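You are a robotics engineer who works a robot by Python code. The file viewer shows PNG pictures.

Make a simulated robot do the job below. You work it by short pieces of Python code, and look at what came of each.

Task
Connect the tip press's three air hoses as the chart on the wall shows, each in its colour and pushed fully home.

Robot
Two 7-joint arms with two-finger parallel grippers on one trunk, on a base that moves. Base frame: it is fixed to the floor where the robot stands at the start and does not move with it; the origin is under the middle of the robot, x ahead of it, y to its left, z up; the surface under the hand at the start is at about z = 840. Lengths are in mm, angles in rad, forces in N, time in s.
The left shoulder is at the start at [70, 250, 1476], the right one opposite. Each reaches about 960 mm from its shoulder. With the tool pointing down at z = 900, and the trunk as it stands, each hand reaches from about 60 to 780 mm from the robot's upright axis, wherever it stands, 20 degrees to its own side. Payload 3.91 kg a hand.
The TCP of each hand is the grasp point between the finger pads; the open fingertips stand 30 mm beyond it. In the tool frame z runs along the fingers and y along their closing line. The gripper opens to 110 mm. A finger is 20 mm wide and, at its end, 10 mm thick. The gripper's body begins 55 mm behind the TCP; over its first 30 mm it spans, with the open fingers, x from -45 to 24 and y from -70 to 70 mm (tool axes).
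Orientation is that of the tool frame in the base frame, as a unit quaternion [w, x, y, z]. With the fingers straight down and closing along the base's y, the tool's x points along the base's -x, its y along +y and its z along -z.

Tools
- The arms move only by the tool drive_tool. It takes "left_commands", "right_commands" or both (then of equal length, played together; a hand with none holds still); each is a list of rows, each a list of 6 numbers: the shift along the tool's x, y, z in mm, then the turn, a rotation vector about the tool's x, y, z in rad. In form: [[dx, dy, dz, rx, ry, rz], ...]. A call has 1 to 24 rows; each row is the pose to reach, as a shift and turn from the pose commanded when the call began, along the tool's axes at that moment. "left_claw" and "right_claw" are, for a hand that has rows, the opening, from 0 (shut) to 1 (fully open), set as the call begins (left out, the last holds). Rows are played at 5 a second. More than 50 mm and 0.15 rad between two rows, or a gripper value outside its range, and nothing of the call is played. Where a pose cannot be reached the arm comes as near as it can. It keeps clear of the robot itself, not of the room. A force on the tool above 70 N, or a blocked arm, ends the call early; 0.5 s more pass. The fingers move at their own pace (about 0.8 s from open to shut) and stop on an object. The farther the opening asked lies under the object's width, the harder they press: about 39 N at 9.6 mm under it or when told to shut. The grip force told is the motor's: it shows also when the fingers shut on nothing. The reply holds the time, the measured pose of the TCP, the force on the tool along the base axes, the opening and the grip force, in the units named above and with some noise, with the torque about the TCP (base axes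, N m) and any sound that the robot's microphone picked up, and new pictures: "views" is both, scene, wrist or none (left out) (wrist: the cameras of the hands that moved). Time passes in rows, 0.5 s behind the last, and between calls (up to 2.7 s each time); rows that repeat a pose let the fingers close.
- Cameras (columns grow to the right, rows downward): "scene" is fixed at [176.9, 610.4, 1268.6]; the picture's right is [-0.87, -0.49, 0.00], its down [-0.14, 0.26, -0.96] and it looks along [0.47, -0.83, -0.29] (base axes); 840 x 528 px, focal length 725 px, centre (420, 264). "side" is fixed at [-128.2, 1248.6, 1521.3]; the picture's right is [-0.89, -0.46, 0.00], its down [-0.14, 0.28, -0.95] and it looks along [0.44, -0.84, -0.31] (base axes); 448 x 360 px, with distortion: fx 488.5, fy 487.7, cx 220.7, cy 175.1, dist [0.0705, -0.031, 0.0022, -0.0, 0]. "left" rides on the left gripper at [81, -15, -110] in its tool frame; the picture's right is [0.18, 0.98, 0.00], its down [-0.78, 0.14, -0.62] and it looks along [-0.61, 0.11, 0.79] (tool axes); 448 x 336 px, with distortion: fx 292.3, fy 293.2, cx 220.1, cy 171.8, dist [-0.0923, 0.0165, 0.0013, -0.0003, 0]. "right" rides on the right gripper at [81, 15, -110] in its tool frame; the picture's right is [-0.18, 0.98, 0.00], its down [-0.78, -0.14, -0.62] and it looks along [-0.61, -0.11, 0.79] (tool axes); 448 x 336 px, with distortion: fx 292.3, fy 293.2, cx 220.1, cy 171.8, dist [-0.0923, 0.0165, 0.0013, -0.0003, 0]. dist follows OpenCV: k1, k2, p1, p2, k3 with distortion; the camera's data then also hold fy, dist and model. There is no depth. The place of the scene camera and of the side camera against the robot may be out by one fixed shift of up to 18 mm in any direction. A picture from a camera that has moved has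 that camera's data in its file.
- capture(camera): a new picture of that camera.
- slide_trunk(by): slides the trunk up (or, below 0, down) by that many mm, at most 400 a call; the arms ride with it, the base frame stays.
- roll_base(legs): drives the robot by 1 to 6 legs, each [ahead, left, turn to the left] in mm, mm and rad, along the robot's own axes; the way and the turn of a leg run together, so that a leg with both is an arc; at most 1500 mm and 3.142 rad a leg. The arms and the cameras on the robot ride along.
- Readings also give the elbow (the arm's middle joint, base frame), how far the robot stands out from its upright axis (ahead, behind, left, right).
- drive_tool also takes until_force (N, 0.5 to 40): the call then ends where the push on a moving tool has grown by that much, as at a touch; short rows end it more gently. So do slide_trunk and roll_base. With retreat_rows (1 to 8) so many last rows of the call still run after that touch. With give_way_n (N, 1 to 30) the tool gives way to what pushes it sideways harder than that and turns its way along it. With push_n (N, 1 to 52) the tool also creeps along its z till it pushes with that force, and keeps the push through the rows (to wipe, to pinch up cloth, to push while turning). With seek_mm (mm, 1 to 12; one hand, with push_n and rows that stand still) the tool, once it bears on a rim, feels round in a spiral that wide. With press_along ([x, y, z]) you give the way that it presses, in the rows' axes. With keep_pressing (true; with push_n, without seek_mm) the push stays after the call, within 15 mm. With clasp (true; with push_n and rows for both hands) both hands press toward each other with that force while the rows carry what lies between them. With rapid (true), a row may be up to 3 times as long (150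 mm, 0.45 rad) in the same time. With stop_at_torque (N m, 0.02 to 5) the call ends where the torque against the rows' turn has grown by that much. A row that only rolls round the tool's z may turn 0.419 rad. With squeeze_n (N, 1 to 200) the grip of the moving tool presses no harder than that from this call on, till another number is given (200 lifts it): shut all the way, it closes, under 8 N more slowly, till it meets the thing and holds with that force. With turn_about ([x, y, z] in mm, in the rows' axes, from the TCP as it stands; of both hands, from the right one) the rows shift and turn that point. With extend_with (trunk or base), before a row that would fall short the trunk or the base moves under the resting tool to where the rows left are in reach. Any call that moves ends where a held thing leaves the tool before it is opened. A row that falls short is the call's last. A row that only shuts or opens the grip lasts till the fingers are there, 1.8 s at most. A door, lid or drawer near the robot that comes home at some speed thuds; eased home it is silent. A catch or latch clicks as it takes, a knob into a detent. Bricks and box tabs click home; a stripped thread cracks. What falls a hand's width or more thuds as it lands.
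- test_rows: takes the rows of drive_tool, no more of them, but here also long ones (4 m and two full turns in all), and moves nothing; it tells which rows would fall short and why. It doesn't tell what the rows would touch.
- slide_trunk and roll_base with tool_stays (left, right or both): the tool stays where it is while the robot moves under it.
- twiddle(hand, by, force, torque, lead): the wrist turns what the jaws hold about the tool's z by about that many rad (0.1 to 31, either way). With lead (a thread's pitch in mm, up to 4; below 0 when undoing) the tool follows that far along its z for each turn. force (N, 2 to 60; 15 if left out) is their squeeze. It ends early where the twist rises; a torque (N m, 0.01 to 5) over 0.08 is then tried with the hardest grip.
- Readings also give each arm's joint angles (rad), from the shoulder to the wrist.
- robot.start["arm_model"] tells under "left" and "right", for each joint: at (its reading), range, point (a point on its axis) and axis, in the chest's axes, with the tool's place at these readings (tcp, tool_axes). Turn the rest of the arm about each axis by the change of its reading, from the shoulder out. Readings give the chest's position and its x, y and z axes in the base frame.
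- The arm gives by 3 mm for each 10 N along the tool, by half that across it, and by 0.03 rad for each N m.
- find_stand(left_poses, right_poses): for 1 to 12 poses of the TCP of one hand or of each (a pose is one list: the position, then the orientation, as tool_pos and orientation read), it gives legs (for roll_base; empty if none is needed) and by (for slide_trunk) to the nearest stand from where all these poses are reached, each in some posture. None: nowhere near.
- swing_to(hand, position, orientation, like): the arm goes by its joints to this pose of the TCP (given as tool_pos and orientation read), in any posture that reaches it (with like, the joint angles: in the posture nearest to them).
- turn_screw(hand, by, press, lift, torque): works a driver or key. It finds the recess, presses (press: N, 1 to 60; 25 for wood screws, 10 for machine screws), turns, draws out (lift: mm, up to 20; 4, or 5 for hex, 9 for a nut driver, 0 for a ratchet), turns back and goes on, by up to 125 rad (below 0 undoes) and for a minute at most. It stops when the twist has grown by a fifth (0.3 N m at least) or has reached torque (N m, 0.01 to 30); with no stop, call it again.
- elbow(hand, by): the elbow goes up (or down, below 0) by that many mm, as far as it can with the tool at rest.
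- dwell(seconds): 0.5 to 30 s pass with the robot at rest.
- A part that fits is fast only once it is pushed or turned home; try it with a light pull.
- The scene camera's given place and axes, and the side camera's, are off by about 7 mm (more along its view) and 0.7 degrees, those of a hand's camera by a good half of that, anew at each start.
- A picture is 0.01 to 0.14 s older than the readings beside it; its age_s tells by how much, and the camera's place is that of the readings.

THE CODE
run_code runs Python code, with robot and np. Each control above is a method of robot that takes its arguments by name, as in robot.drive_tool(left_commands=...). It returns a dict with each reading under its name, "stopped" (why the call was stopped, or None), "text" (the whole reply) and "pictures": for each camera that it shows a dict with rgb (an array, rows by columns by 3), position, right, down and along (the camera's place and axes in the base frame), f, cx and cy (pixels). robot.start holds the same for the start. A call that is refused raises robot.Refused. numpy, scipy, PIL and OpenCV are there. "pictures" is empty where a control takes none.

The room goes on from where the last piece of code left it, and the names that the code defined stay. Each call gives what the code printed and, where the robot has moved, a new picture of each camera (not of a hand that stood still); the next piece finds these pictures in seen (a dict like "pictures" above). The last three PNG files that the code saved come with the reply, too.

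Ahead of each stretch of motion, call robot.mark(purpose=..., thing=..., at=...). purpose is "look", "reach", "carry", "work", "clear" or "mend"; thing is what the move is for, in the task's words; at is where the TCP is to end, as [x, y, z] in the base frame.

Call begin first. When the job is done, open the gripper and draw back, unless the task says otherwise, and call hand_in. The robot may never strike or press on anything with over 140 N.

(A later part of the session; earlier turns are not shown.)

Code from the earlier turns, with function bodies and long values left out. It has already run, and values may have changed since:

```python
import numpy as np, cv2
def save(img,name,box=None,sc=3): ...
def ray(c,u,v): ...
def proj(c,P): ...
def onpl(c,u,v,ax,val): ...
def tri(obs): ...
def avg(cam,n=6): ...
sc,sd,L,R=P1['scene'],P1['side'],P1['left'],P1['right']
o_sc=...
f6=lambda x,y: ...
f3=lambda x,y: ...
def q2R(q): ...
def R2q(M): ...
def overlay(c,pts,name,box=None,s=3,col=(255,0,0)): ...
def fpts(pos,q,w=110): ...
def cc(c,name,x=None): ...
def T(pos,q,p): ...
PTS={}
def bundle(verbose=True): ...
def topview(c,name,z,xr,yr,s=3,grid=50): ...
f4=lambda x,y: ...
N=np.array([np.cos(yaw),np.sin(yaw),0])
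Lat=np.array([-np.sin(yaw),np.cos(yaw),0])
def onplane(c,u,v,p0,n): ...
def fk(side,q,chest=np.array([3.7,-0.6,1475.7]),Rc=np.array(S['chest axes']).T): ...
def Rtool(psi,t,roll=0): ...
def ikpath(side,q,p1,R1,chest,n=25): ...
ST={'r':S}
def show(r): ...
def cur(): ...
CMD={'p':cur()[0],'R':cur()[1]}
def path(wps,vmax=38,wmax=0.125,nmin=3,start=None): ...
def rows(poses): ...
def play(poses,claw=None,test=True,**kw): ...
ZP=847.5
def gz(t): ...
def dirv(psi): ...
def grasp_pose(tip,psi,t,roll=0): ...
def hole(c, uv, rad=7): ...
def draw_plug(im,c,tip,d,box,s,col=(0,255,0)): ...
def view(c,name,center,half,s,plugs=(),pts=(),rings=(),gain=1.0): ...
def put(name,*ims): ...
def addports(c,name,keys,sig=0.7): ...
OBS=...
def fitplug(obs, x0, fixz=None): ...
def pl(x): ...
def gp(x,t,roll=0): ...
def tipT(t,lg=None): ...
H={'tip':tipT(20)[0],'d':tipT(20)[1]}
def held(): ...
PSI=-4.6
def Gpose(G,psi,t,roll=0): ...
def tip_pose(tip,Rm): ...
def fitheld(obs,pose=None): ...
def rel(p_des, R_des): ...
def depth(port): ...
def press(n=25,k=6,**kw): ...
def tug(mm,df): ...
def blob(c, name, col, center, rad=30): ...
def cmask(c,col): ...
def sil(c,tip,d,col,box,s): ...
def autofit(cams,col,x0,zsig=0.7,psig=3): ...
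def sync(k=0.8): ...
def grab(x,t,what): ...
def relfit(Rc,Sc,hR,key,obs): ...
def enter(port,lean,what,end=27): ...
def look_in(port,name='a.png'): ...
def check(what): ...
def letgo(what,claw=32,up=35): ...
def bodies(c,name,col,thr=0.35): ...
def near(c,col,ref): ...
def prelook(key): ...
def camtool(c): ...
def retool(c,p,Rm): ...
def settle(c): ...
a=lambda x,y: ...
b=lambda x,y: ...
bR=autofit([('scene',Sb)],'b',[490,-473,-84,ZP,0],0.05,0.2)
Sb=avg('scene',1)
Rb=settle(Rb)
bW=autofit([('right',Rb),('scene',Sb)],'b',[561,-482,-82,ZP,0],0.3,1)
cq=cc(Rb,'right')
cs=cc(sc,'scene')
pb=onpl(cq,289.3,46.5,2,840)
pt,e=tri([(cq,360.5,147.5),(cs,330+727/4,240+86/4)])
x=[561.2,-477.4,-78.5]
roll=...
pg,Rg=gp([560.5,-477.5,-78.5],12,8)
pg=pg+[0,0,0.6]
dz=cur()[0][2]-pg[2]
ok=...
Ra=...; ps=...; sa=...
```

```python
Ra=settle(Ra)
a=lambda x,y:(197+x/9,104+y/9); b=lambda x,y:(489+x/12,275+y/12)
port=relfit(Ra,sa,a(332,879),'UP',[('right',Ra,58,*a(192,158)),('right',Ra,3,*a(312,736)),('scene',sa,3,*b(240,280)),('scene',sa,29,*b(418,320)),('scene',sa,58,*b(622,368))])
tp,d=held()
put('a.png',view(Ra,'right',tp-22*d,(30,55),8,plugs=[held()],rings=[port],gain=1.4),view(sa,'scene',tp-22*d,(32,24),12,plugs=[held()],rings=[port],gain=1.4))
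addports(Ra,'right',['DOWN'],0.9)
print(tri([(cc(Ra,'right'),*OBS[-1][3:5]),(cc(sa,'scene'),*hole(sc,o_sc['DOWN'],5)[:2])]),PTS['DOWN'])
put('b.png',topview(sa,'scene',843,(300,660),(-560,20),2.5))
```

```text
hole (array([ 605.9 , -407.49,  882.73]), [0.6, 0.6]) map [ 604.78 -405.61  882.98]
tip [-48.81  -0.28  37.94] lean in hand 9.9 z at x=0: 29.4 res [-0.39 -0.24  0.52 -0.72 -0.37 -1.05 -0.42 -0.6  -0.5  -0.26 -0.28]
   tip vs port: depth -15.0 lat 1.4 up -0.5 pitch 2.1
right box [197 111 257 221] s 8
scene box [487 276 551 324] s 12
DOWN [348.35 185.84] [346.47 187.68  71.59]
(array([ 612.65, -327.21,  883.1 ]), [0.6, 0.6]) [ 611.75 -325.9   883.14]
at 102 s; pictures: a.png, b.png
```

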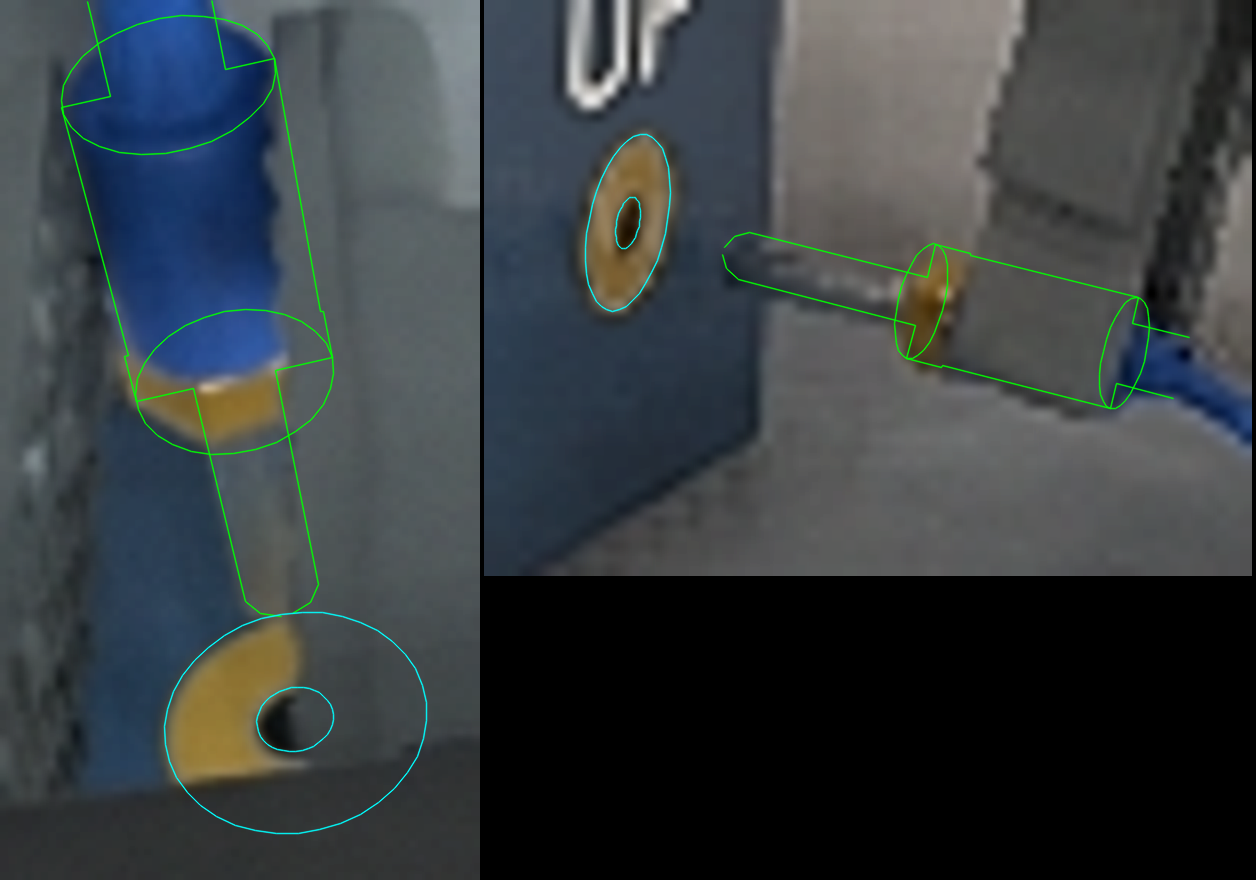

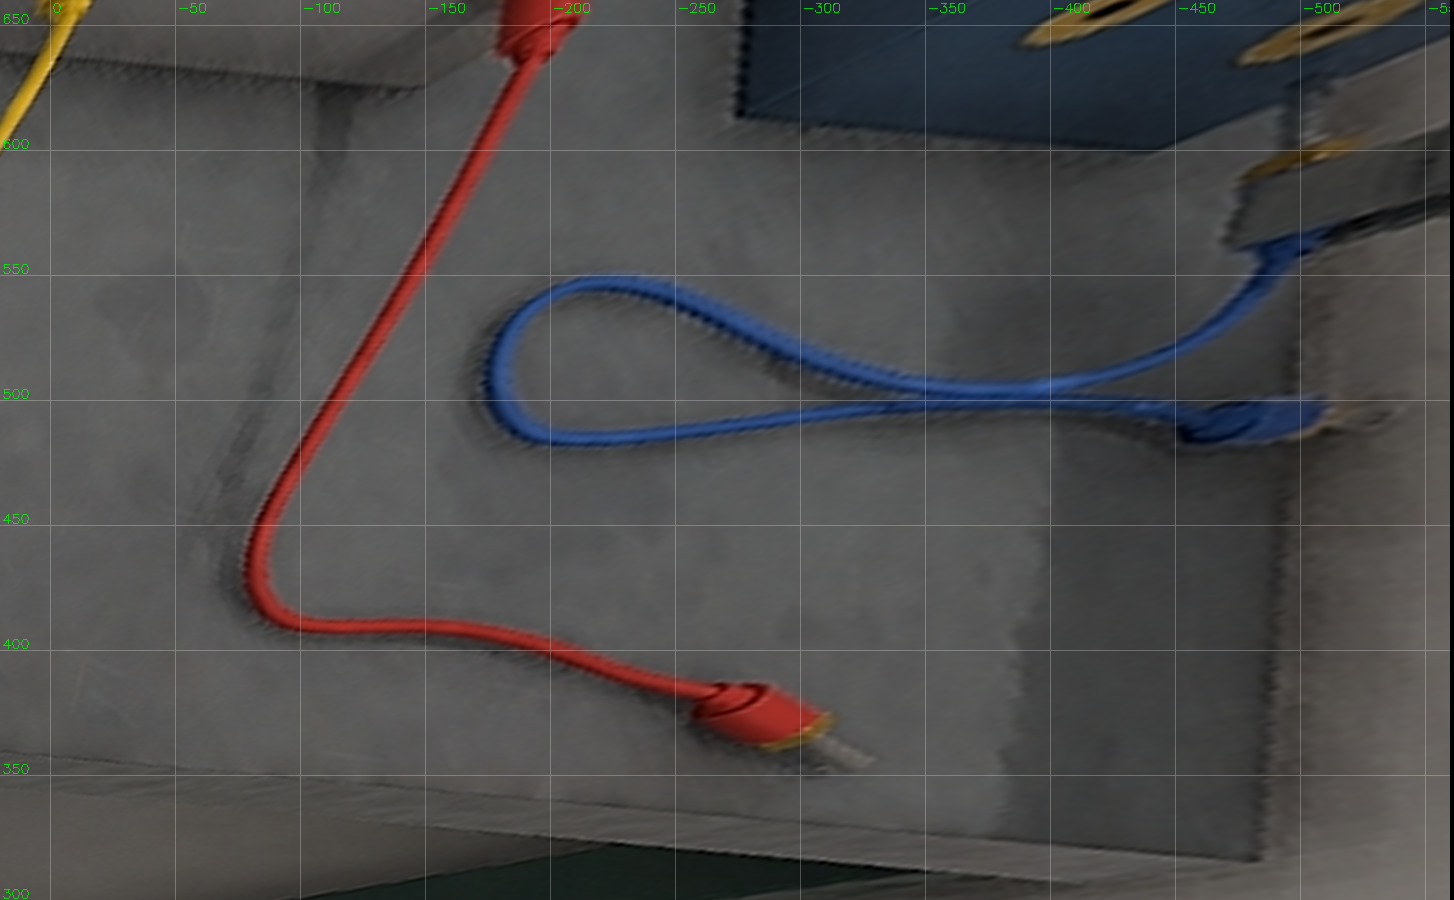

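```python
def enter(port,lean,what,end=19,fmax=11):
    Ri=Rtool(PSI,lean); d0=(held()[0]-port)@N
    ss=[min(-9,d0+4),-5]+list(np.arange(-1,end+.1,4))
    ps=[rel(*tip_pose(port+s*N,Ri)) for s in ss]
    robot.mark(purpose='work',thing=what,at=ps[-1][0].round().tolist())
    r=play(ps,until_force=fmax); return depth(port)
def home(port,dp,what):
    if dp<=7: return False
    robot.mark(purpose='work',thing='push home '+what,at=(cur()[0]+(29-dp)*N).round().tolist())
    r=press(33,8); depth(port)
    if 'snap' in r['text']: check(what); return True
    return False
dp=enter(port+[0,0,0.9]-0.5*Lat,11,'push blue plug into press UP')
print(home(port,dp,'blue plug in UP'))
look_in(PTS['UP'])
sb=avg('scene',1)
put('b.png',topview(sb,'scene',844,(300,660),(-560,20),2.5))
```

```text
t 103.9 stopped None | pos [ 567.4 -402.9  912.5] yaw -4.3 lean 11.1 roll -0.3 | F [-4.5, 1.6, 2.4] M [0.01, 0.0, 0.01] w 13.6 g 39.3 | elbow [173.8, -296.4, 1162.7] q [0.269, 0.609, -0.012, 1.096, 0.627, -1.244, -0.187]
   > right joints allow a turn about the tool's z of: [4.189, -2.967]
   err [-3.36  1.84  1.48] [-0.19 -0.13  0.27]
   tip vs port: depth 16.5 lat 1.9 up 1.1 pitch 1.3
t 105.6 stopped None | pos [ 581.6 -405.3  911.9] yaw -4.4 lean 9.4 roll -0.2 | F [-30.6, 3.8, 5.9] M [0.15, 0.7, 0.01] w 13.6 g 38.8 | elbow [203.0, -290.7, 1172.1] q [0.356, 0.597, -0.045, 0.995, 0.613, -1.258, -0.211]
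   > right joints allow a turn about the tool's z of: [4.014, -2.967]
   > heard: snap
   tip vs port: depth 30.0 lat 0.0 up -0.3 pitch -0.5
t 106.7 stopped None | pos [ 580.7 -404.7  911.1] yaw -4.5 lean 10.4 roll -0.4 | F [-8.2, 1.1, 2.9] M [-0.02, 0.41, -0.1] w 13.6 g 38.8 | elbow [193.9, -294.2, 1167.9] q [0.325, 0.6, -0.033, 1.033, 0.614, -1.25, -0.199]
   > right joints allow a turn about the tool's z of: [4.189, -2.967]
   err [10.02 -0.28 -0.8 ] [-0.25 -0.91 -0.13]
   pull -8.3 N, hand moved -0.9
t 108.0 stopped None | pos [ 579.5 -405.3  911.3] yaw -4.4 lean 12.1 roll -0.1 | F [15.4, -2.0, -3.4] M [-0.03, -0.16, -0.06] w 13.6 g 38.8 | elbow [184.6, -295.5, 1163.0] q [0.288, 0.606, -0.016, 1.079, 0.625, -1.227, -0.192]
   > right joints allow a turn about the tool's z of: [4.189, -2.967]
   err [18.94 -1.69 -0.6 ] [-0.1  -2.64  0.  ]
   pull 15.5 N, hand moved -1.1
   total hand move -2.1
True
right box [194 101 254 201] s 8
scene box [462 264 542 324] s 11
at 108 s; pictures: scene, right, side, a.png, b.png
```

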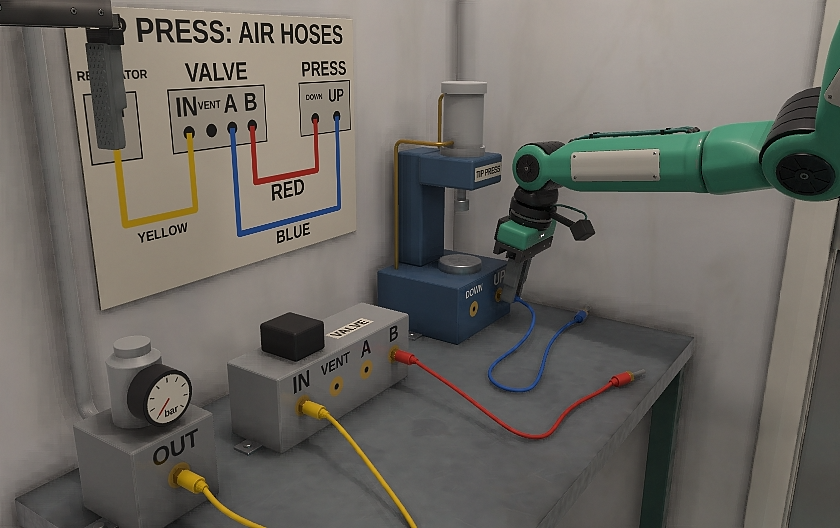

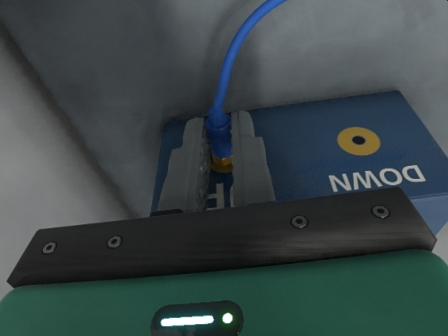

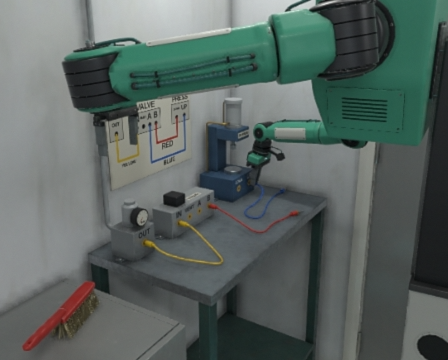

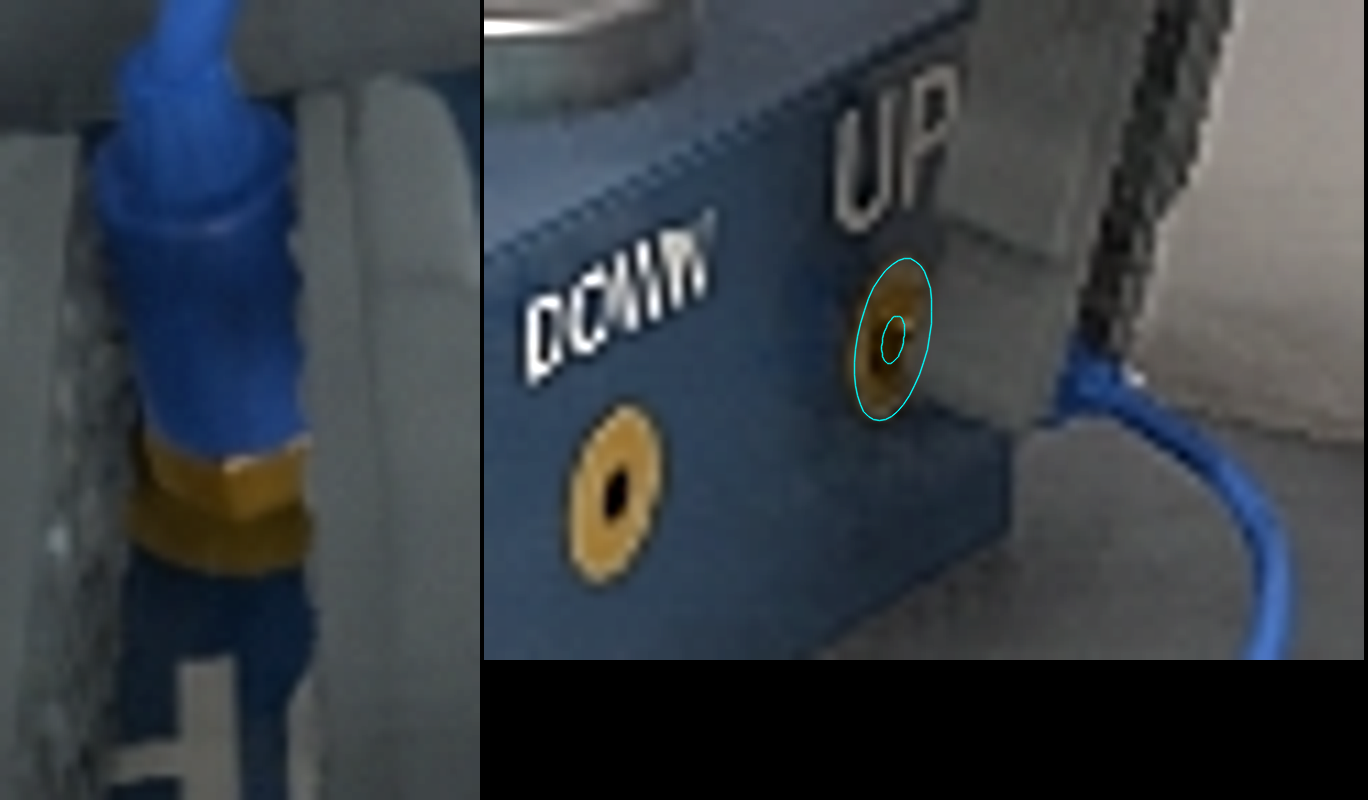

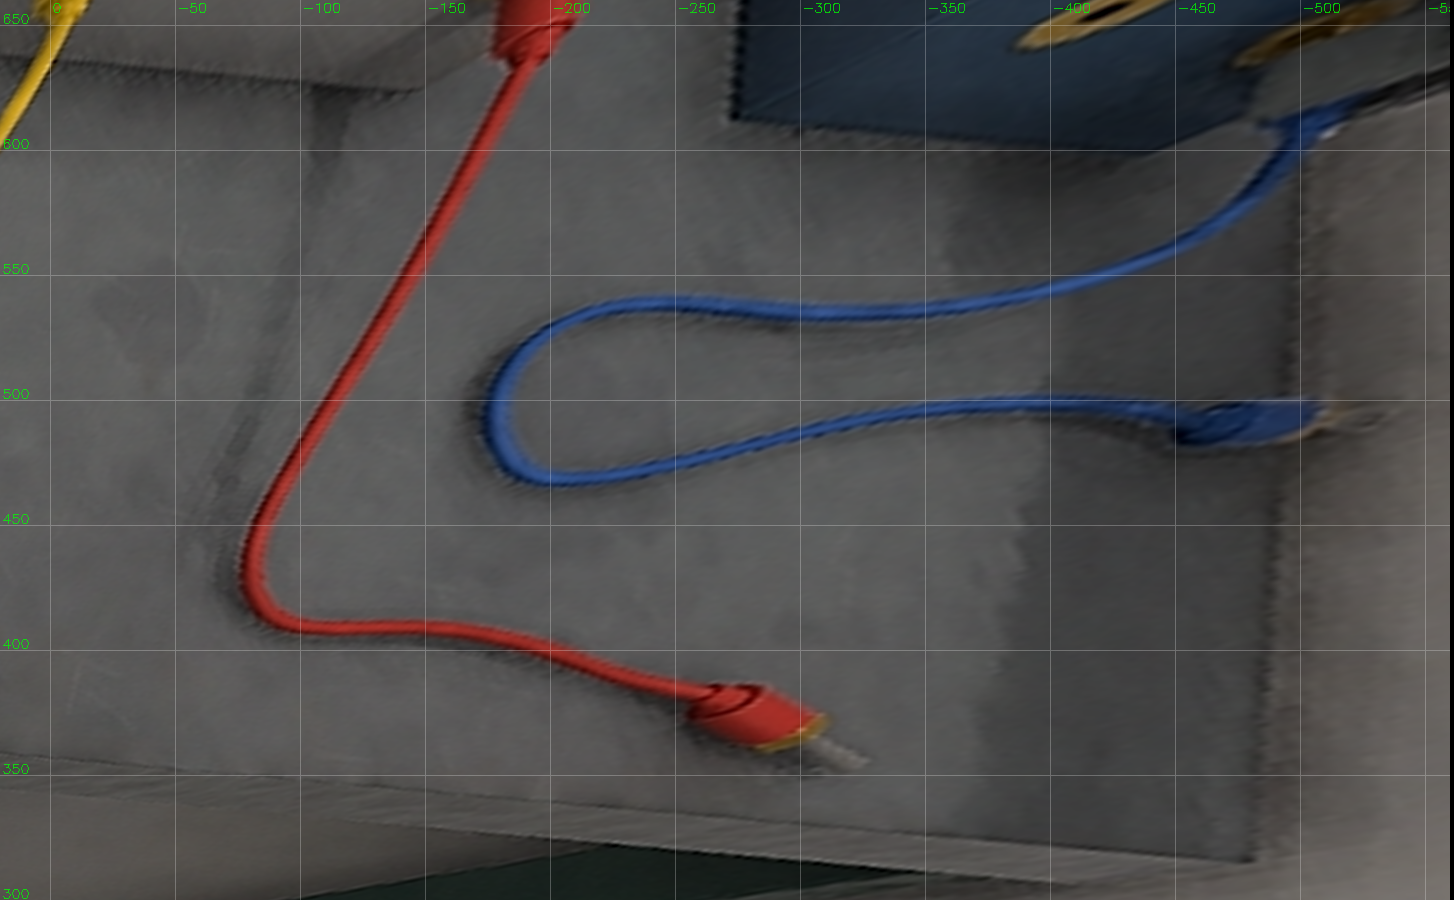

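```python
def unload():
    p,Rm=cur(); F=np.array(ST['r']['right_ft_force']); CMD['p']=p-N*(F@N)/2.3; CMD['R']=Rm
unload()
x=[490,-468,-87]
pg,Rg=gp(x,15)
letgo('blue plug in UP',claw=30)
robot.mark(purpose='reach',thing='second blue hose plug',at=pg.round().tolist())
ps=path([(np.array([515,-418,935]),Rtool(-45,14)),(pg+[0,0,32],Rg)],vmax=30,wmax=0.125); print(len(ps))
r=play(ps)
Rb=avg('right',1); Sb=avg('scene',1); Rb=settle(Rb)
bR=autofit([('right',Rb),('scene',Sb)],'b',[490,-468,-87,ZP,0],0.3,1)
put('b.png',view(Rb,'right',pl(bR)[0]-35*pl(bR)[1],(35,50),8,plugs=[pl(bR)],gain=1.6),view(Sb,'scene',pl(bR)[0]-35*pl(bR)[1],(25,25),16,plugs=[pl(bR)],gain=1.6))
```

```text
t 110.4 stopped None | pos [ 567.1 -404.5  946.6] yaw -4.5 lean 11.1 roll -0.0 | F [-0.6, -0.8, 0.9] M [0.02, -0.02, -0.01] w 30.3 g 0.0 | elbow [168.4, -305.7, 1170.4] q [0.251, 0.641, 0.007, 1.192, 0.644, -1.325, -0.152]
   > right joints allow a turn about the tool's z of: [4.363, -3.142]
   err [ 1.61 -0.37  1.07] [ 0.16  0.92 -0.1 ]
14
t 113.6 stopped None | pos [ 488.1 -459.9  904.4] yaw -87.0 lean 14.8 roll -0.4 | F [-0.3, -0.7, -0.9] M [-0.01, -0.02, -0.02] w 30.3 g 0.0 | elbow [151.9, -247.1, 1127.4] q [0.18, 0.445, 0.33, 1.185, 0.12, -1.403, 1.096]
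   > right joints allow a turn about the tool's z of: [2.793, -4.712]
   err [-1.55  1.34 -0.37] [ 0.19  0.4  -0.03]
G [ 490.41 -469.84  847.12] yaw -91.4 pitch -0.1
right box [188  66 258 166] s 8
scene box [556 289 606 339] s 16
at 114 s; pictures: scene, right, side, b.png
```

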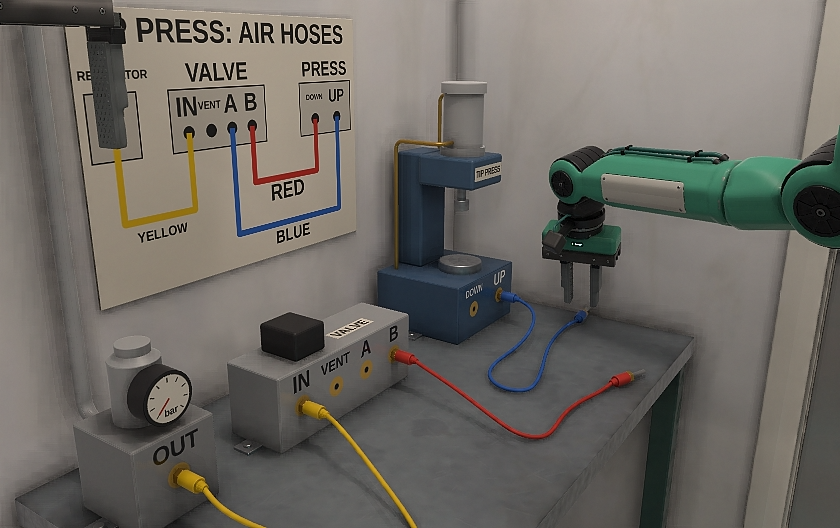

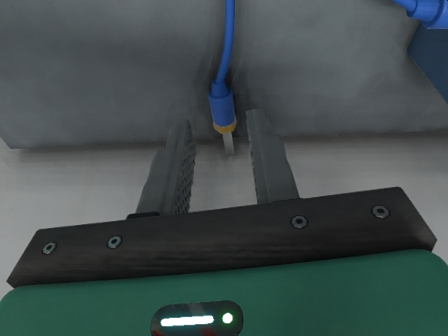

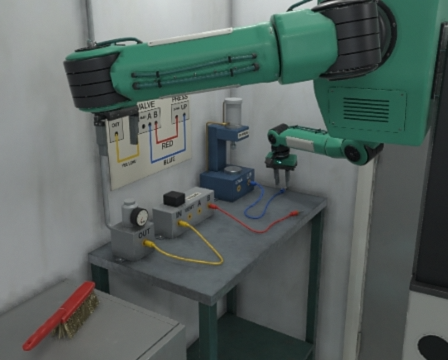

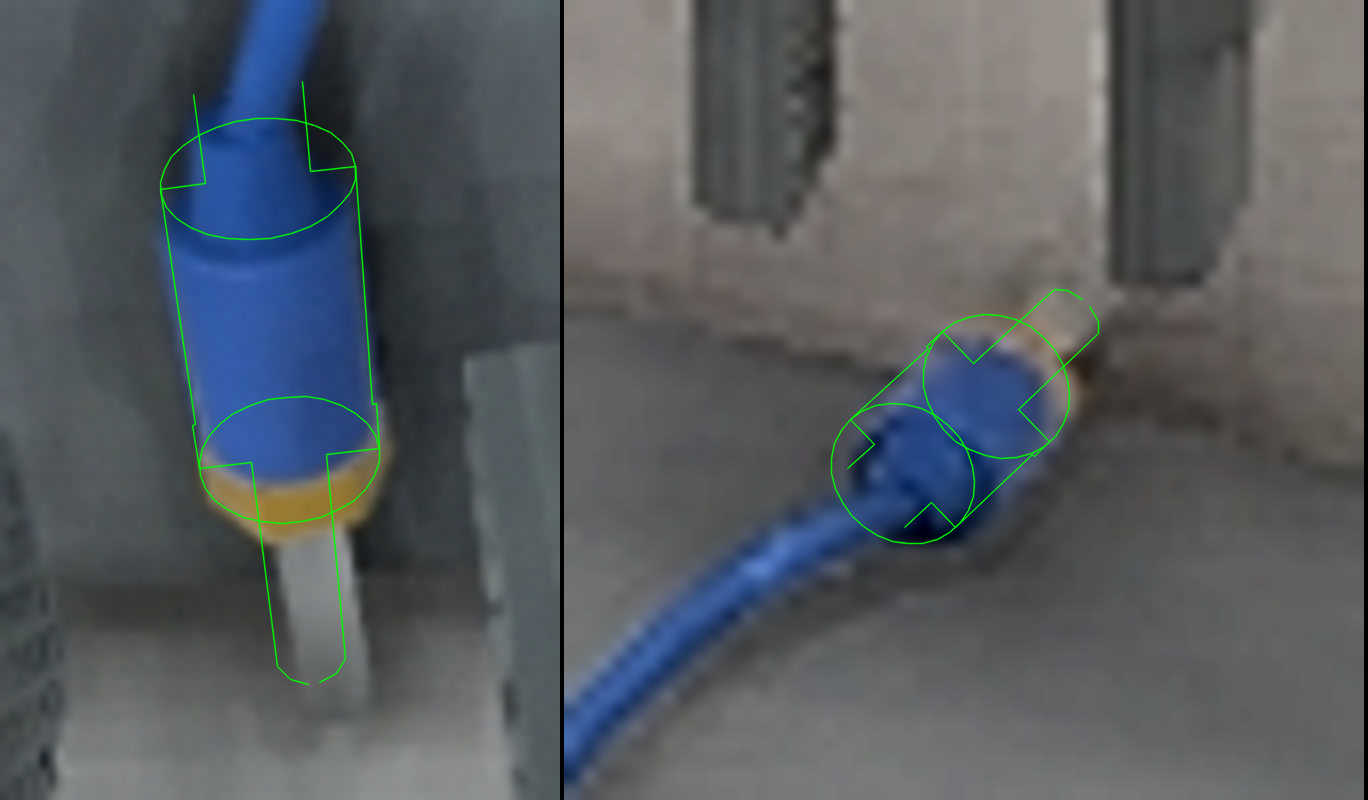

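```python
sync(0.9)
def grab(x,t,what):
    pg,Rg=gp(x,t); pg=pg-[0,0,0.9]
    robot.mark(purpose='reach',thing=what,at=pg.round().tolist())
    r=play(path([(pg+[0,0,12],Rg),(pg,Rg)],vmax=14),until_force=4)
    dz=cur()[0][2]-pg[2]; print('z above plan',dz)
    if dz>3: return False
    r=play([(CMD['p'],CMD['R'])],claw=0,test=False)
    H['tip'],H['d']=tipT(t)
    return 12<r['right_width']<17
ok=grab([490.7,-471.3,-88.5],15,'second blue hose plug'); print(ok)
if ok:
    Ri=Rtool(PSI,15); pre=tip_pose(PTS['A']+[0.8,-1.5,0]-16*N,Ri)
    robot.mark(purpose='carry',thing='blue hose plug to valve A',at=pre[0].round().tolist())
    ps=path([Gpose((490,-458,885),-86,15),Gpose((498,-370,985),-68,15),Gpose((508,-210,1015),-35,15),Gpose((525,-75,960),-8,15),Gpose((552,-60,895),PSI,15),pre],vmax=34,wmax=0.11); print(len(ps))
    r=play(ps)
    if r: Ra,sa=prelook('A')
```

```text
t 115.5 stopped None | pos [ 489.5 -465.6  871.7] yaw -88.4 lean 14.9 roll -0.5 | F [-0.4, -0.6, 0.1] M [0.01, 0.01, 0.0] w 30.3 g 0.0 | elbow [167.7, -243.5, 1127.6] q [0.216, 0.438, 0.321, 1.059, 0.096, -1.311, 1.115]
   > right joints allow a turn about the tool's z of: [2.618, -4.712]
   err [-1.02 -1.07 -0.17] [0.12 0.45 0.08]
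z above plan -0.1659652396972433
t 116.0 stopped None | pos [ 491.5 -465.   871.8] yaw -88.4 lean 14.9 roll -0.5 | F [-0.4, 0.9, 0.6] M [0.0, 0.0, 0.0] w 13.7 g 38.7 | elbow [166.5, -243.4, 1130.2] q [0.22, 0.438, 0.319, 1.056, 0.096, -1.311, 1.114]
   > right joints allow a turn about the tool's z of: [2.618, -4.712]
   err [ 0.98 -0.47 -0.07] [0.12 0.45 0.08]
True
20
t 121.1 stopped None | pos [564.3 -61.6 906.5] yaw -4.5 lean 14.6 roll -0.2 | F [0.9, -0.5, -0.8] M [0.02, -0.01, -0.02] w 13.6 g 38.8 | elbow [163.4, -172.6, 1101.0] q [0.19, 0.29, -0.37, 1.522, 0.225, -1.365, 0.428]
   > right joints allow a turn about the tool's z of: [1.745, -4.712]
   err [-1.52 -0.58 -2.1 ] [-0.2   0.4   0.06]
right box [197 104 257 224] s 9
right box [197 104 257 224] s 9
scene box [361 354 425 402] s 12
scene box [361 354 425 402] s 12
cam pose vs reading [-1.01 -0.19  0.06]
at 121 s; pictures: scene, right, side, a.png, b.png
```

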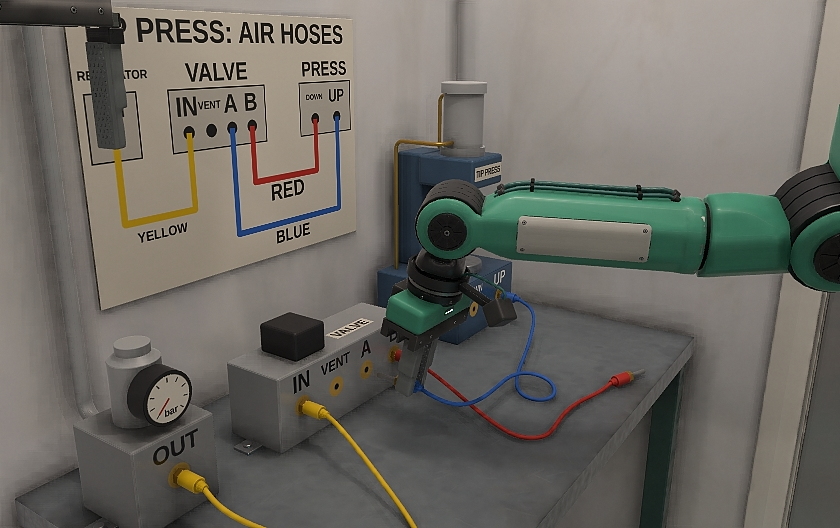

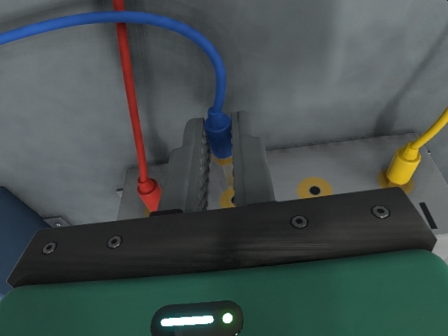

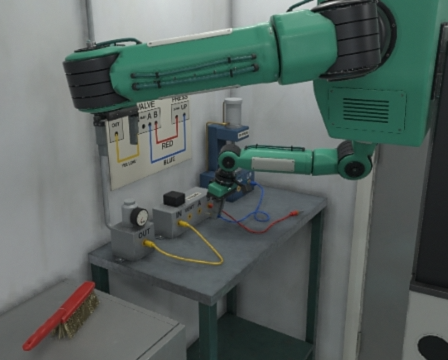

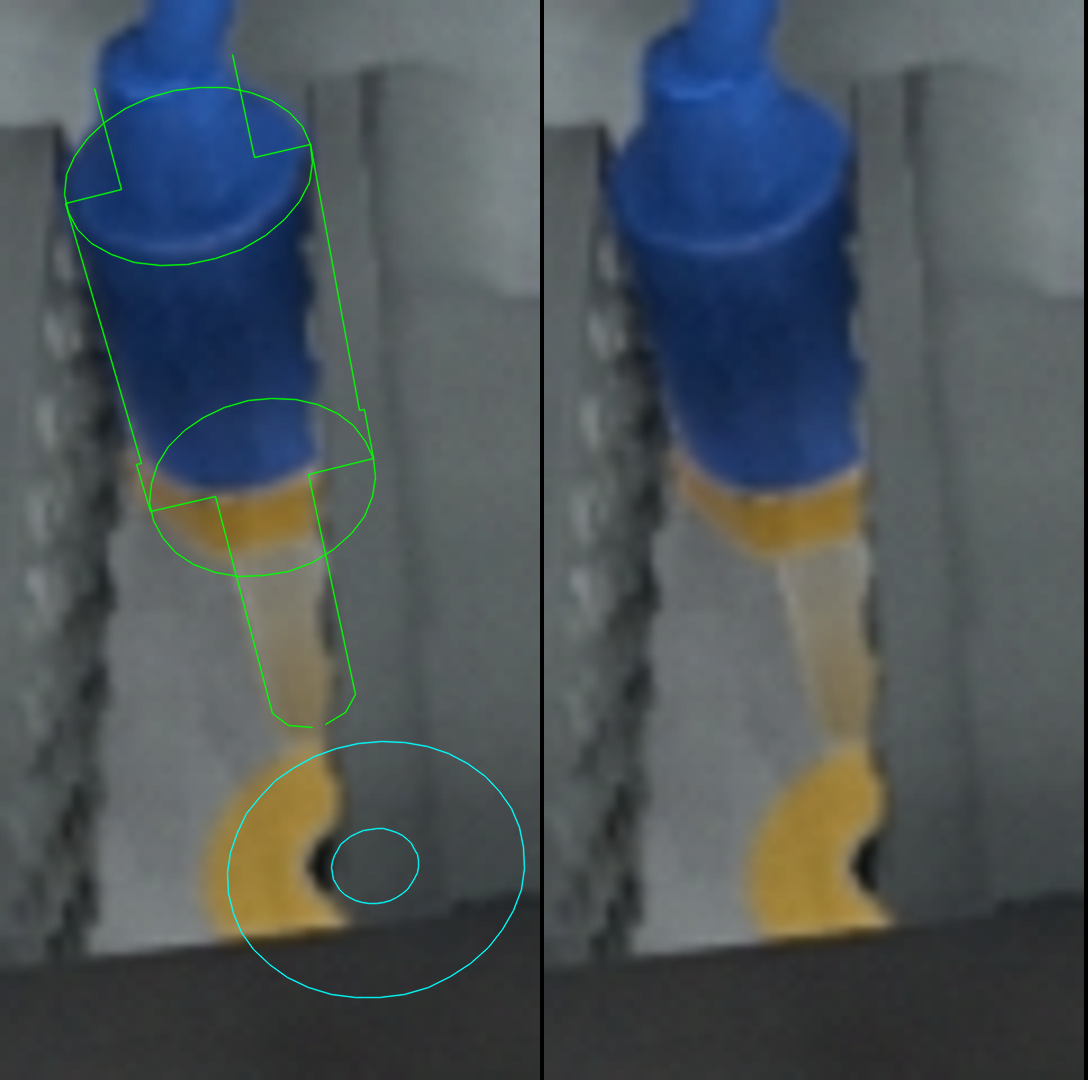

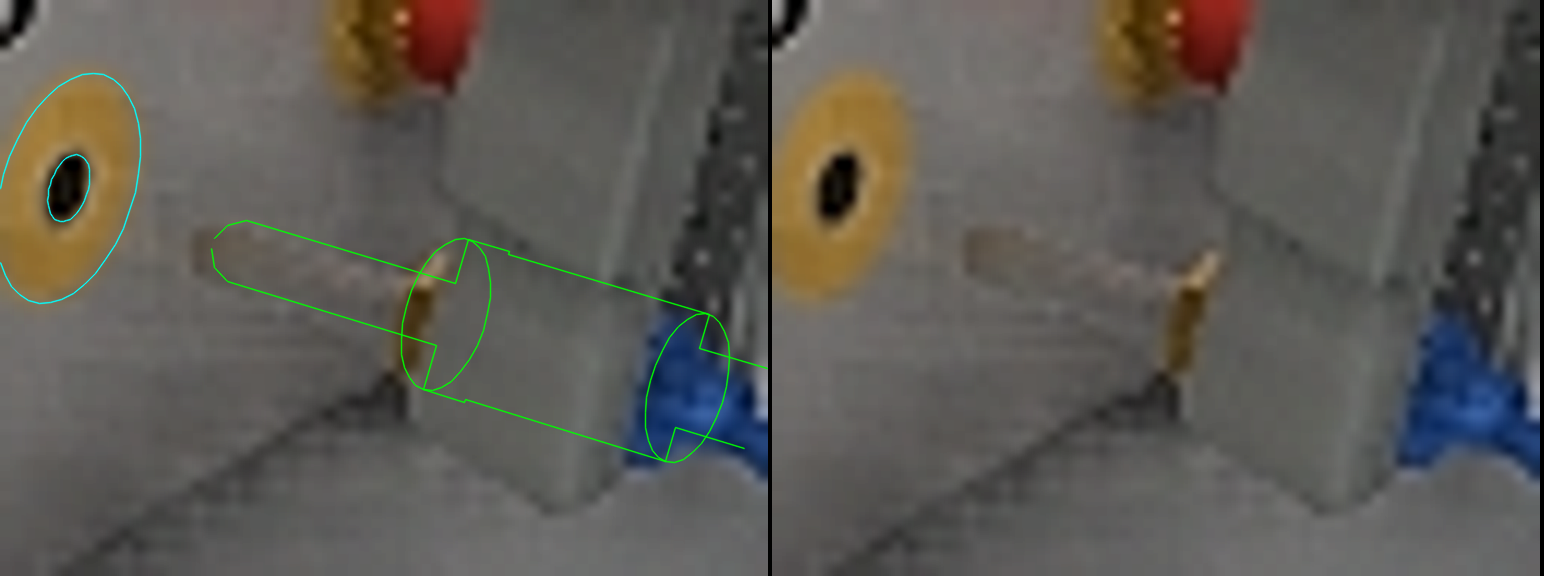

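```python
Ra=settle(Ra)
a=lambda x,y:(197+x/9,104+y/9); b=lambda x,y:(361+x/12,354+y/12)
port=relfit(Ra,sa,a(349,864),'A',[('right',Ra,58,*a(187,165)),('right',Ra,3,*a(310,720)),('scene',sa,3,*b(218,254)),('scene',sa,29,*b(435,320)),('scene',sa,58,*b(668,395))])
tp,d=held()
put('a.png',view(Ra,'right',tp-22*d,(30,55),8,plugs=[held()],rings=[port],gain=1.4),view(sa,'scene',tp-18*d,(36,24),12,plugs=[held()],rings=[port],gain=1.4))
```

```text
hole (array([636.45, -67.26, 882.65]), [0.6, 0.6]) map [634.57 -65.11 883.33]
tip [-47.61  -0.35  38.98] lean in hand 12.9 z at x=0: 28.1 res [-0.19 -0.21  0.35 -1.08 -0.13 -1.28 -0.81 -0.74 -0.17 -0.03 -0.35]
   tip vs port: depth -16.3 lat -0.2 up -1.1 pitch 1.8
right box [197 110 257 220] s 8
scene box [353 353 425 401] s 12
at 121 s; pictures: a.png
```

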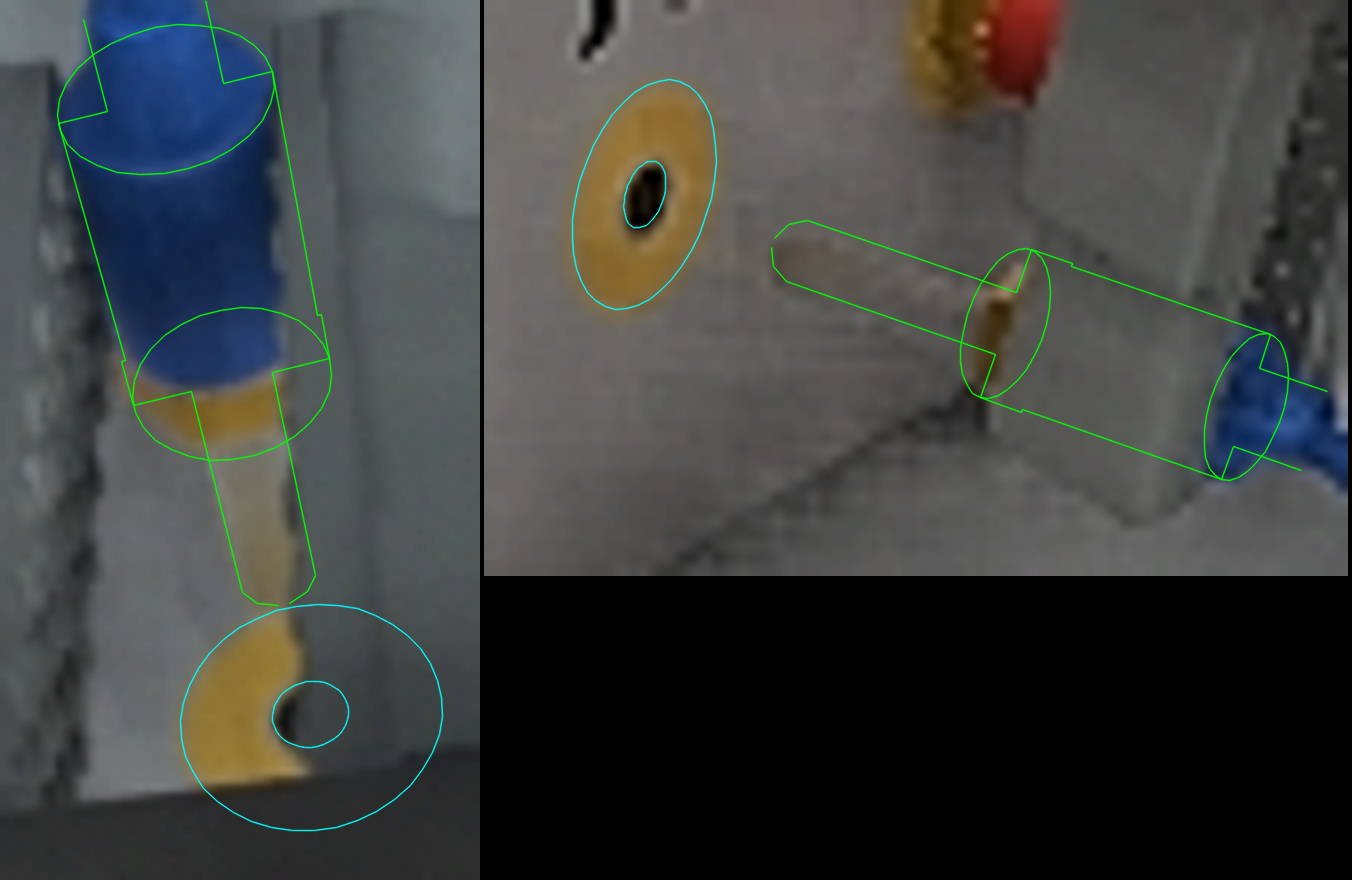

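```python
def check(what):
    robot.mark(purpose='work',thing='light pull on '+what,at=(cur()[0]-1*N).round().tolist())
    p0=cur()[0]; f=np.array(ST['r']['right_ft_force'])@N
    tug((9-f)/2.3,min(40,12-f)); f=np.array(ST['r']['right_ft_force'])@N
    if f<2 and not ST['r']['stopped']: tug((9-f)/2.3,12-f)
    print('   total hand move %.1f'%((cur()[0]-p0)@N))
dp=enter(port+[0,0,1.0]-0.2*Lat,14,'push blue plug into valve A')
print(home(port,dp,'blue plug in A'))
look_in(PTS['A'])
sb=avg('scene',1)
put('b.png',topview(sb,'scene',844,(300,660),(-560,20),2.5))
```

```text
t 123.2 stopped None | pos [598.1 -62.4 908.7] yaw -4.6 lean 14.1 roll 0.1 | F [-5.2, -0.1, 1.8] M [0.02, 0.1, 0.0] w 13.6 g 38.8 | elbow [195.2, -168.1, 1108.5] q [0.276, 0.267, -0.367, 1.415, 0.25, -1.36, 0.394]
   > right joints allow a turn about the tool's z of: [1.92, -4.538]
   err [-3.22  1.45 -2.7 ] [-0.06  0.12  0.08]
   tip vs port: depth 17.1 lat 1.7 up -1.1 pitch 1.2
t 125.1 stopped None | pos [611.7 -63.7 909.6] yaw -4.5 lean 12.6 roll -0.1 | F [-31.1, 2.2, 5.9] M [0.03, 0.46, -0.1] w 13.6 g 38.6 | elbow [215.0, -160.1, 1114.3] q [0.33, 0.251, -0.37, 1.34, 0.262, -1.367, 0.377]
   > right joints allow a turn about the tool's z of: [2.094, -4.014]
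   > heard: snap
   tip vs port: depth 30.0 lat 1.3 up -0.7 pitch -0.3
t 126.6 stopped None | pos [610.5 -64.1 908.5] yaw -4.5 lean 14.0 roll -0.0 | F [6.4, 0.2, -1.7] M [-0.03, 0.07, 0.03] w 13.6 g 38.8 | elbow [203.8, -165.8, 1111.4] q [0.298, 0.26, -0.367, 1.386, 0.248, -1.349, 0.389]
   > right joints allow a turn about the tool's z of: [1.92, -4.014]
   err [16.21 -1.8  -1.1 ] [-0.05 -1.38  0.  ]
   pull 6.4 N, hand moved -1.2
   total hand move -1.2
True
right box [192 100 252 200] s 8
scene box [329 341 409 401] s 11
at 127 s; pictures: scene, right, side, a.png, b.png
```

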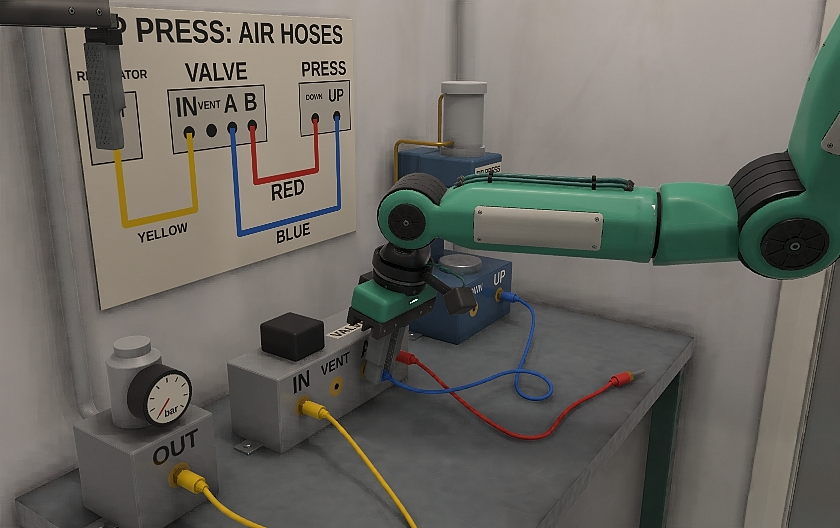

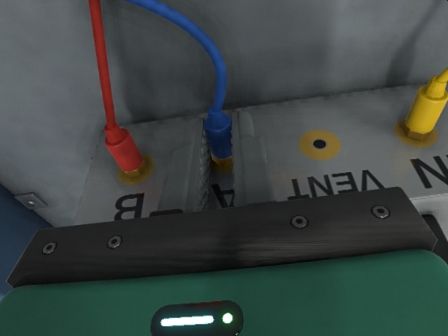

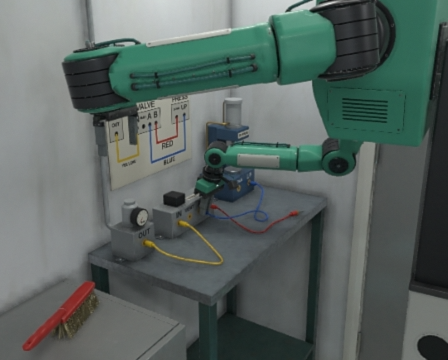

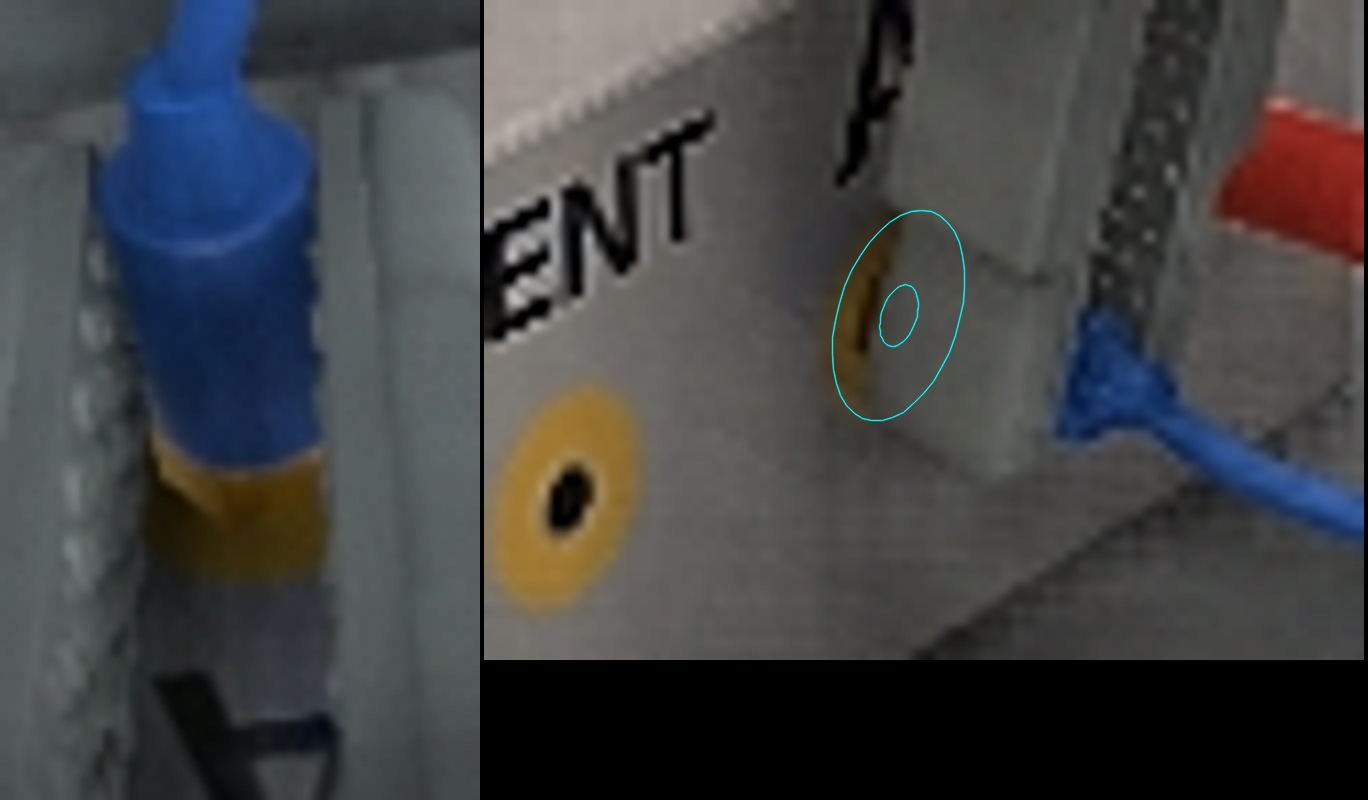

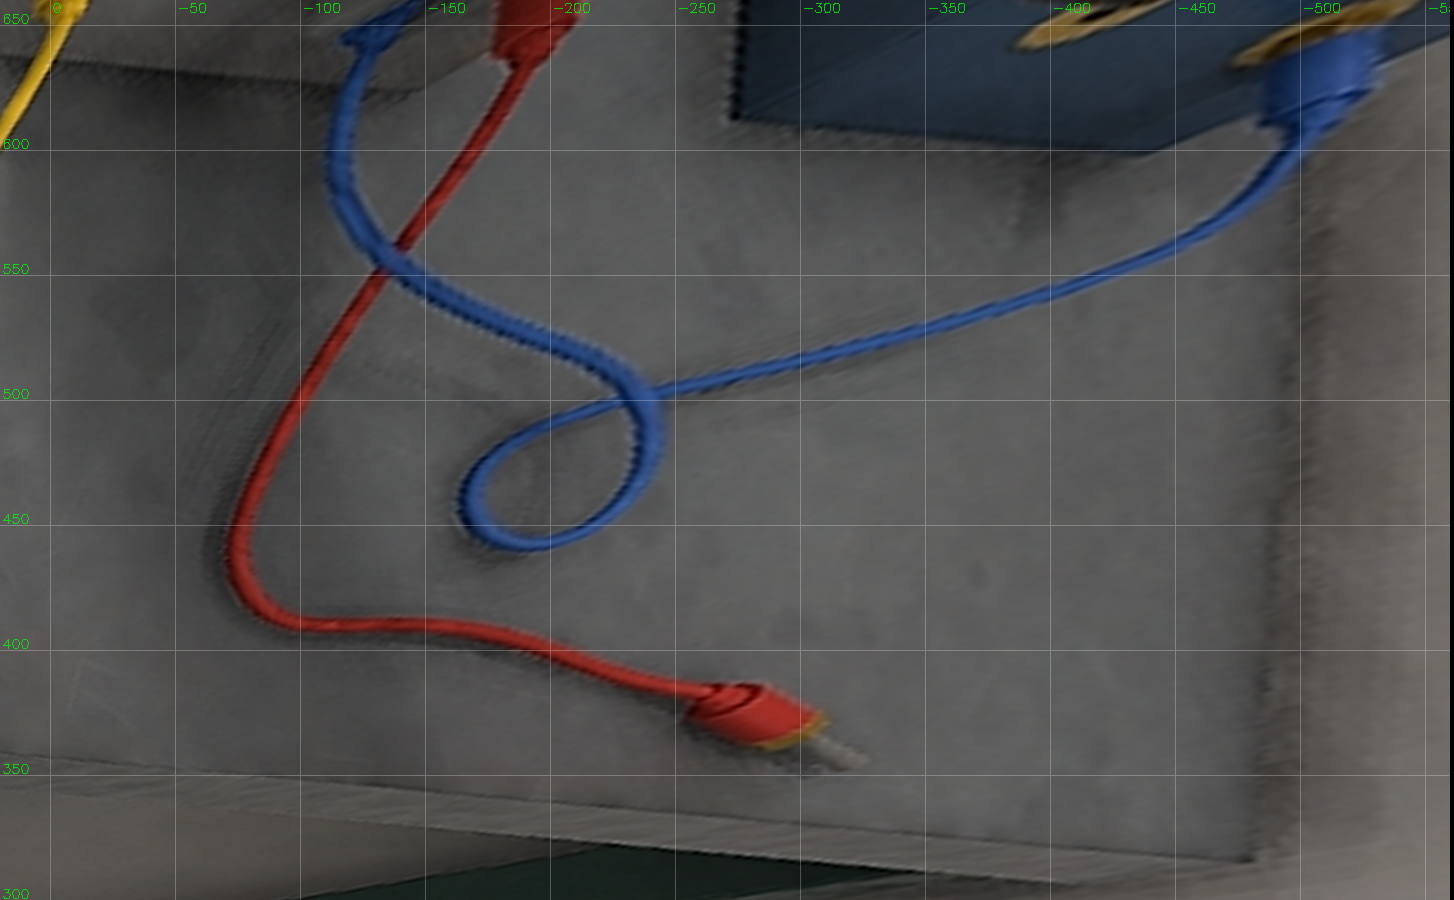

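```python
unload()
x=[374,-273,-121]
pg,Rg=gp(x,15)
letgo('blue plug in A',claw=32)
robot.mark(purpose='reach',thing='second red hose plug',at=pg.round().tolist())
ps=path([(np.array([520,-130,960]),Rtool(-40,14)),(np.array([410,-245,940]),Rtool(-100,15)),(pg+[0,0,32],Rg)],vmax=36,wmax=0.135); print(len(ps))
r=play(ps)
Rb=avg('right',1); Sb=avg('scene',1); Rb=settle(Rb)
rR=autofit([('right',Rb),('scene',Sb)],'r',[374,-273,-121,ZP,0],0.3,1)
put('b.png',view(Rb,'right',pl(rR)[0]-35*pl(rR)[1],(35,50),8,plugs=[pl(rR)],gain=1.6),view(Sb,'scene',pl(rR)[0]-35*pl(rR)[1],(25,25),16,plugs=[pl(rR)],gain=1.6))
```

```text
t 129.2 stopped None | pos [600.4 -61.4 944.4] yaw -4.5 lean 14.0 roll 0.1 | F [-0.5, -0.4, 0.7] M [-0.01, 0.04, 0.03] w 31.5 g 0.3 | elbow [198.0, -168.6, 1111.2] q [0.283, 0.278, -0.356, 1.501, 0.257, -1.447, 0.405]
   > right joints allow a turn about the tool's z of: [1.92, -4.189]
   err [1.11 1.8  1.94] [ 0.11 -0.    0.01]
18
t 133.2 stopped None | pos [ 373.1 -268.3  904.7] yaw -121.1 lean 14.8 roll -0.0 | F [0.2, 0.0, -0.5] M [0.03, -0.01, 0.0] w 31.5 g 0.1 | elbow [52.5, -91.6, 1077.0] q [-0.096, 0.042, 0.384, 1.735, -0.178, -1.7, 1.716]
   > right joints allow a turn about the tool's z of: [1.047, -5.76]
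   err [-4.39 -1.1  -0.07] [ 0.22 -0.1  -0.09]
G [ 375.06 -271.27  846.92] yaw -117.2 pitch 0.6
right box [190  57 260 157] s 8
scene box [600 352 650 402] s 16
at 133 s; pictures: scene, right, side, b.png
```

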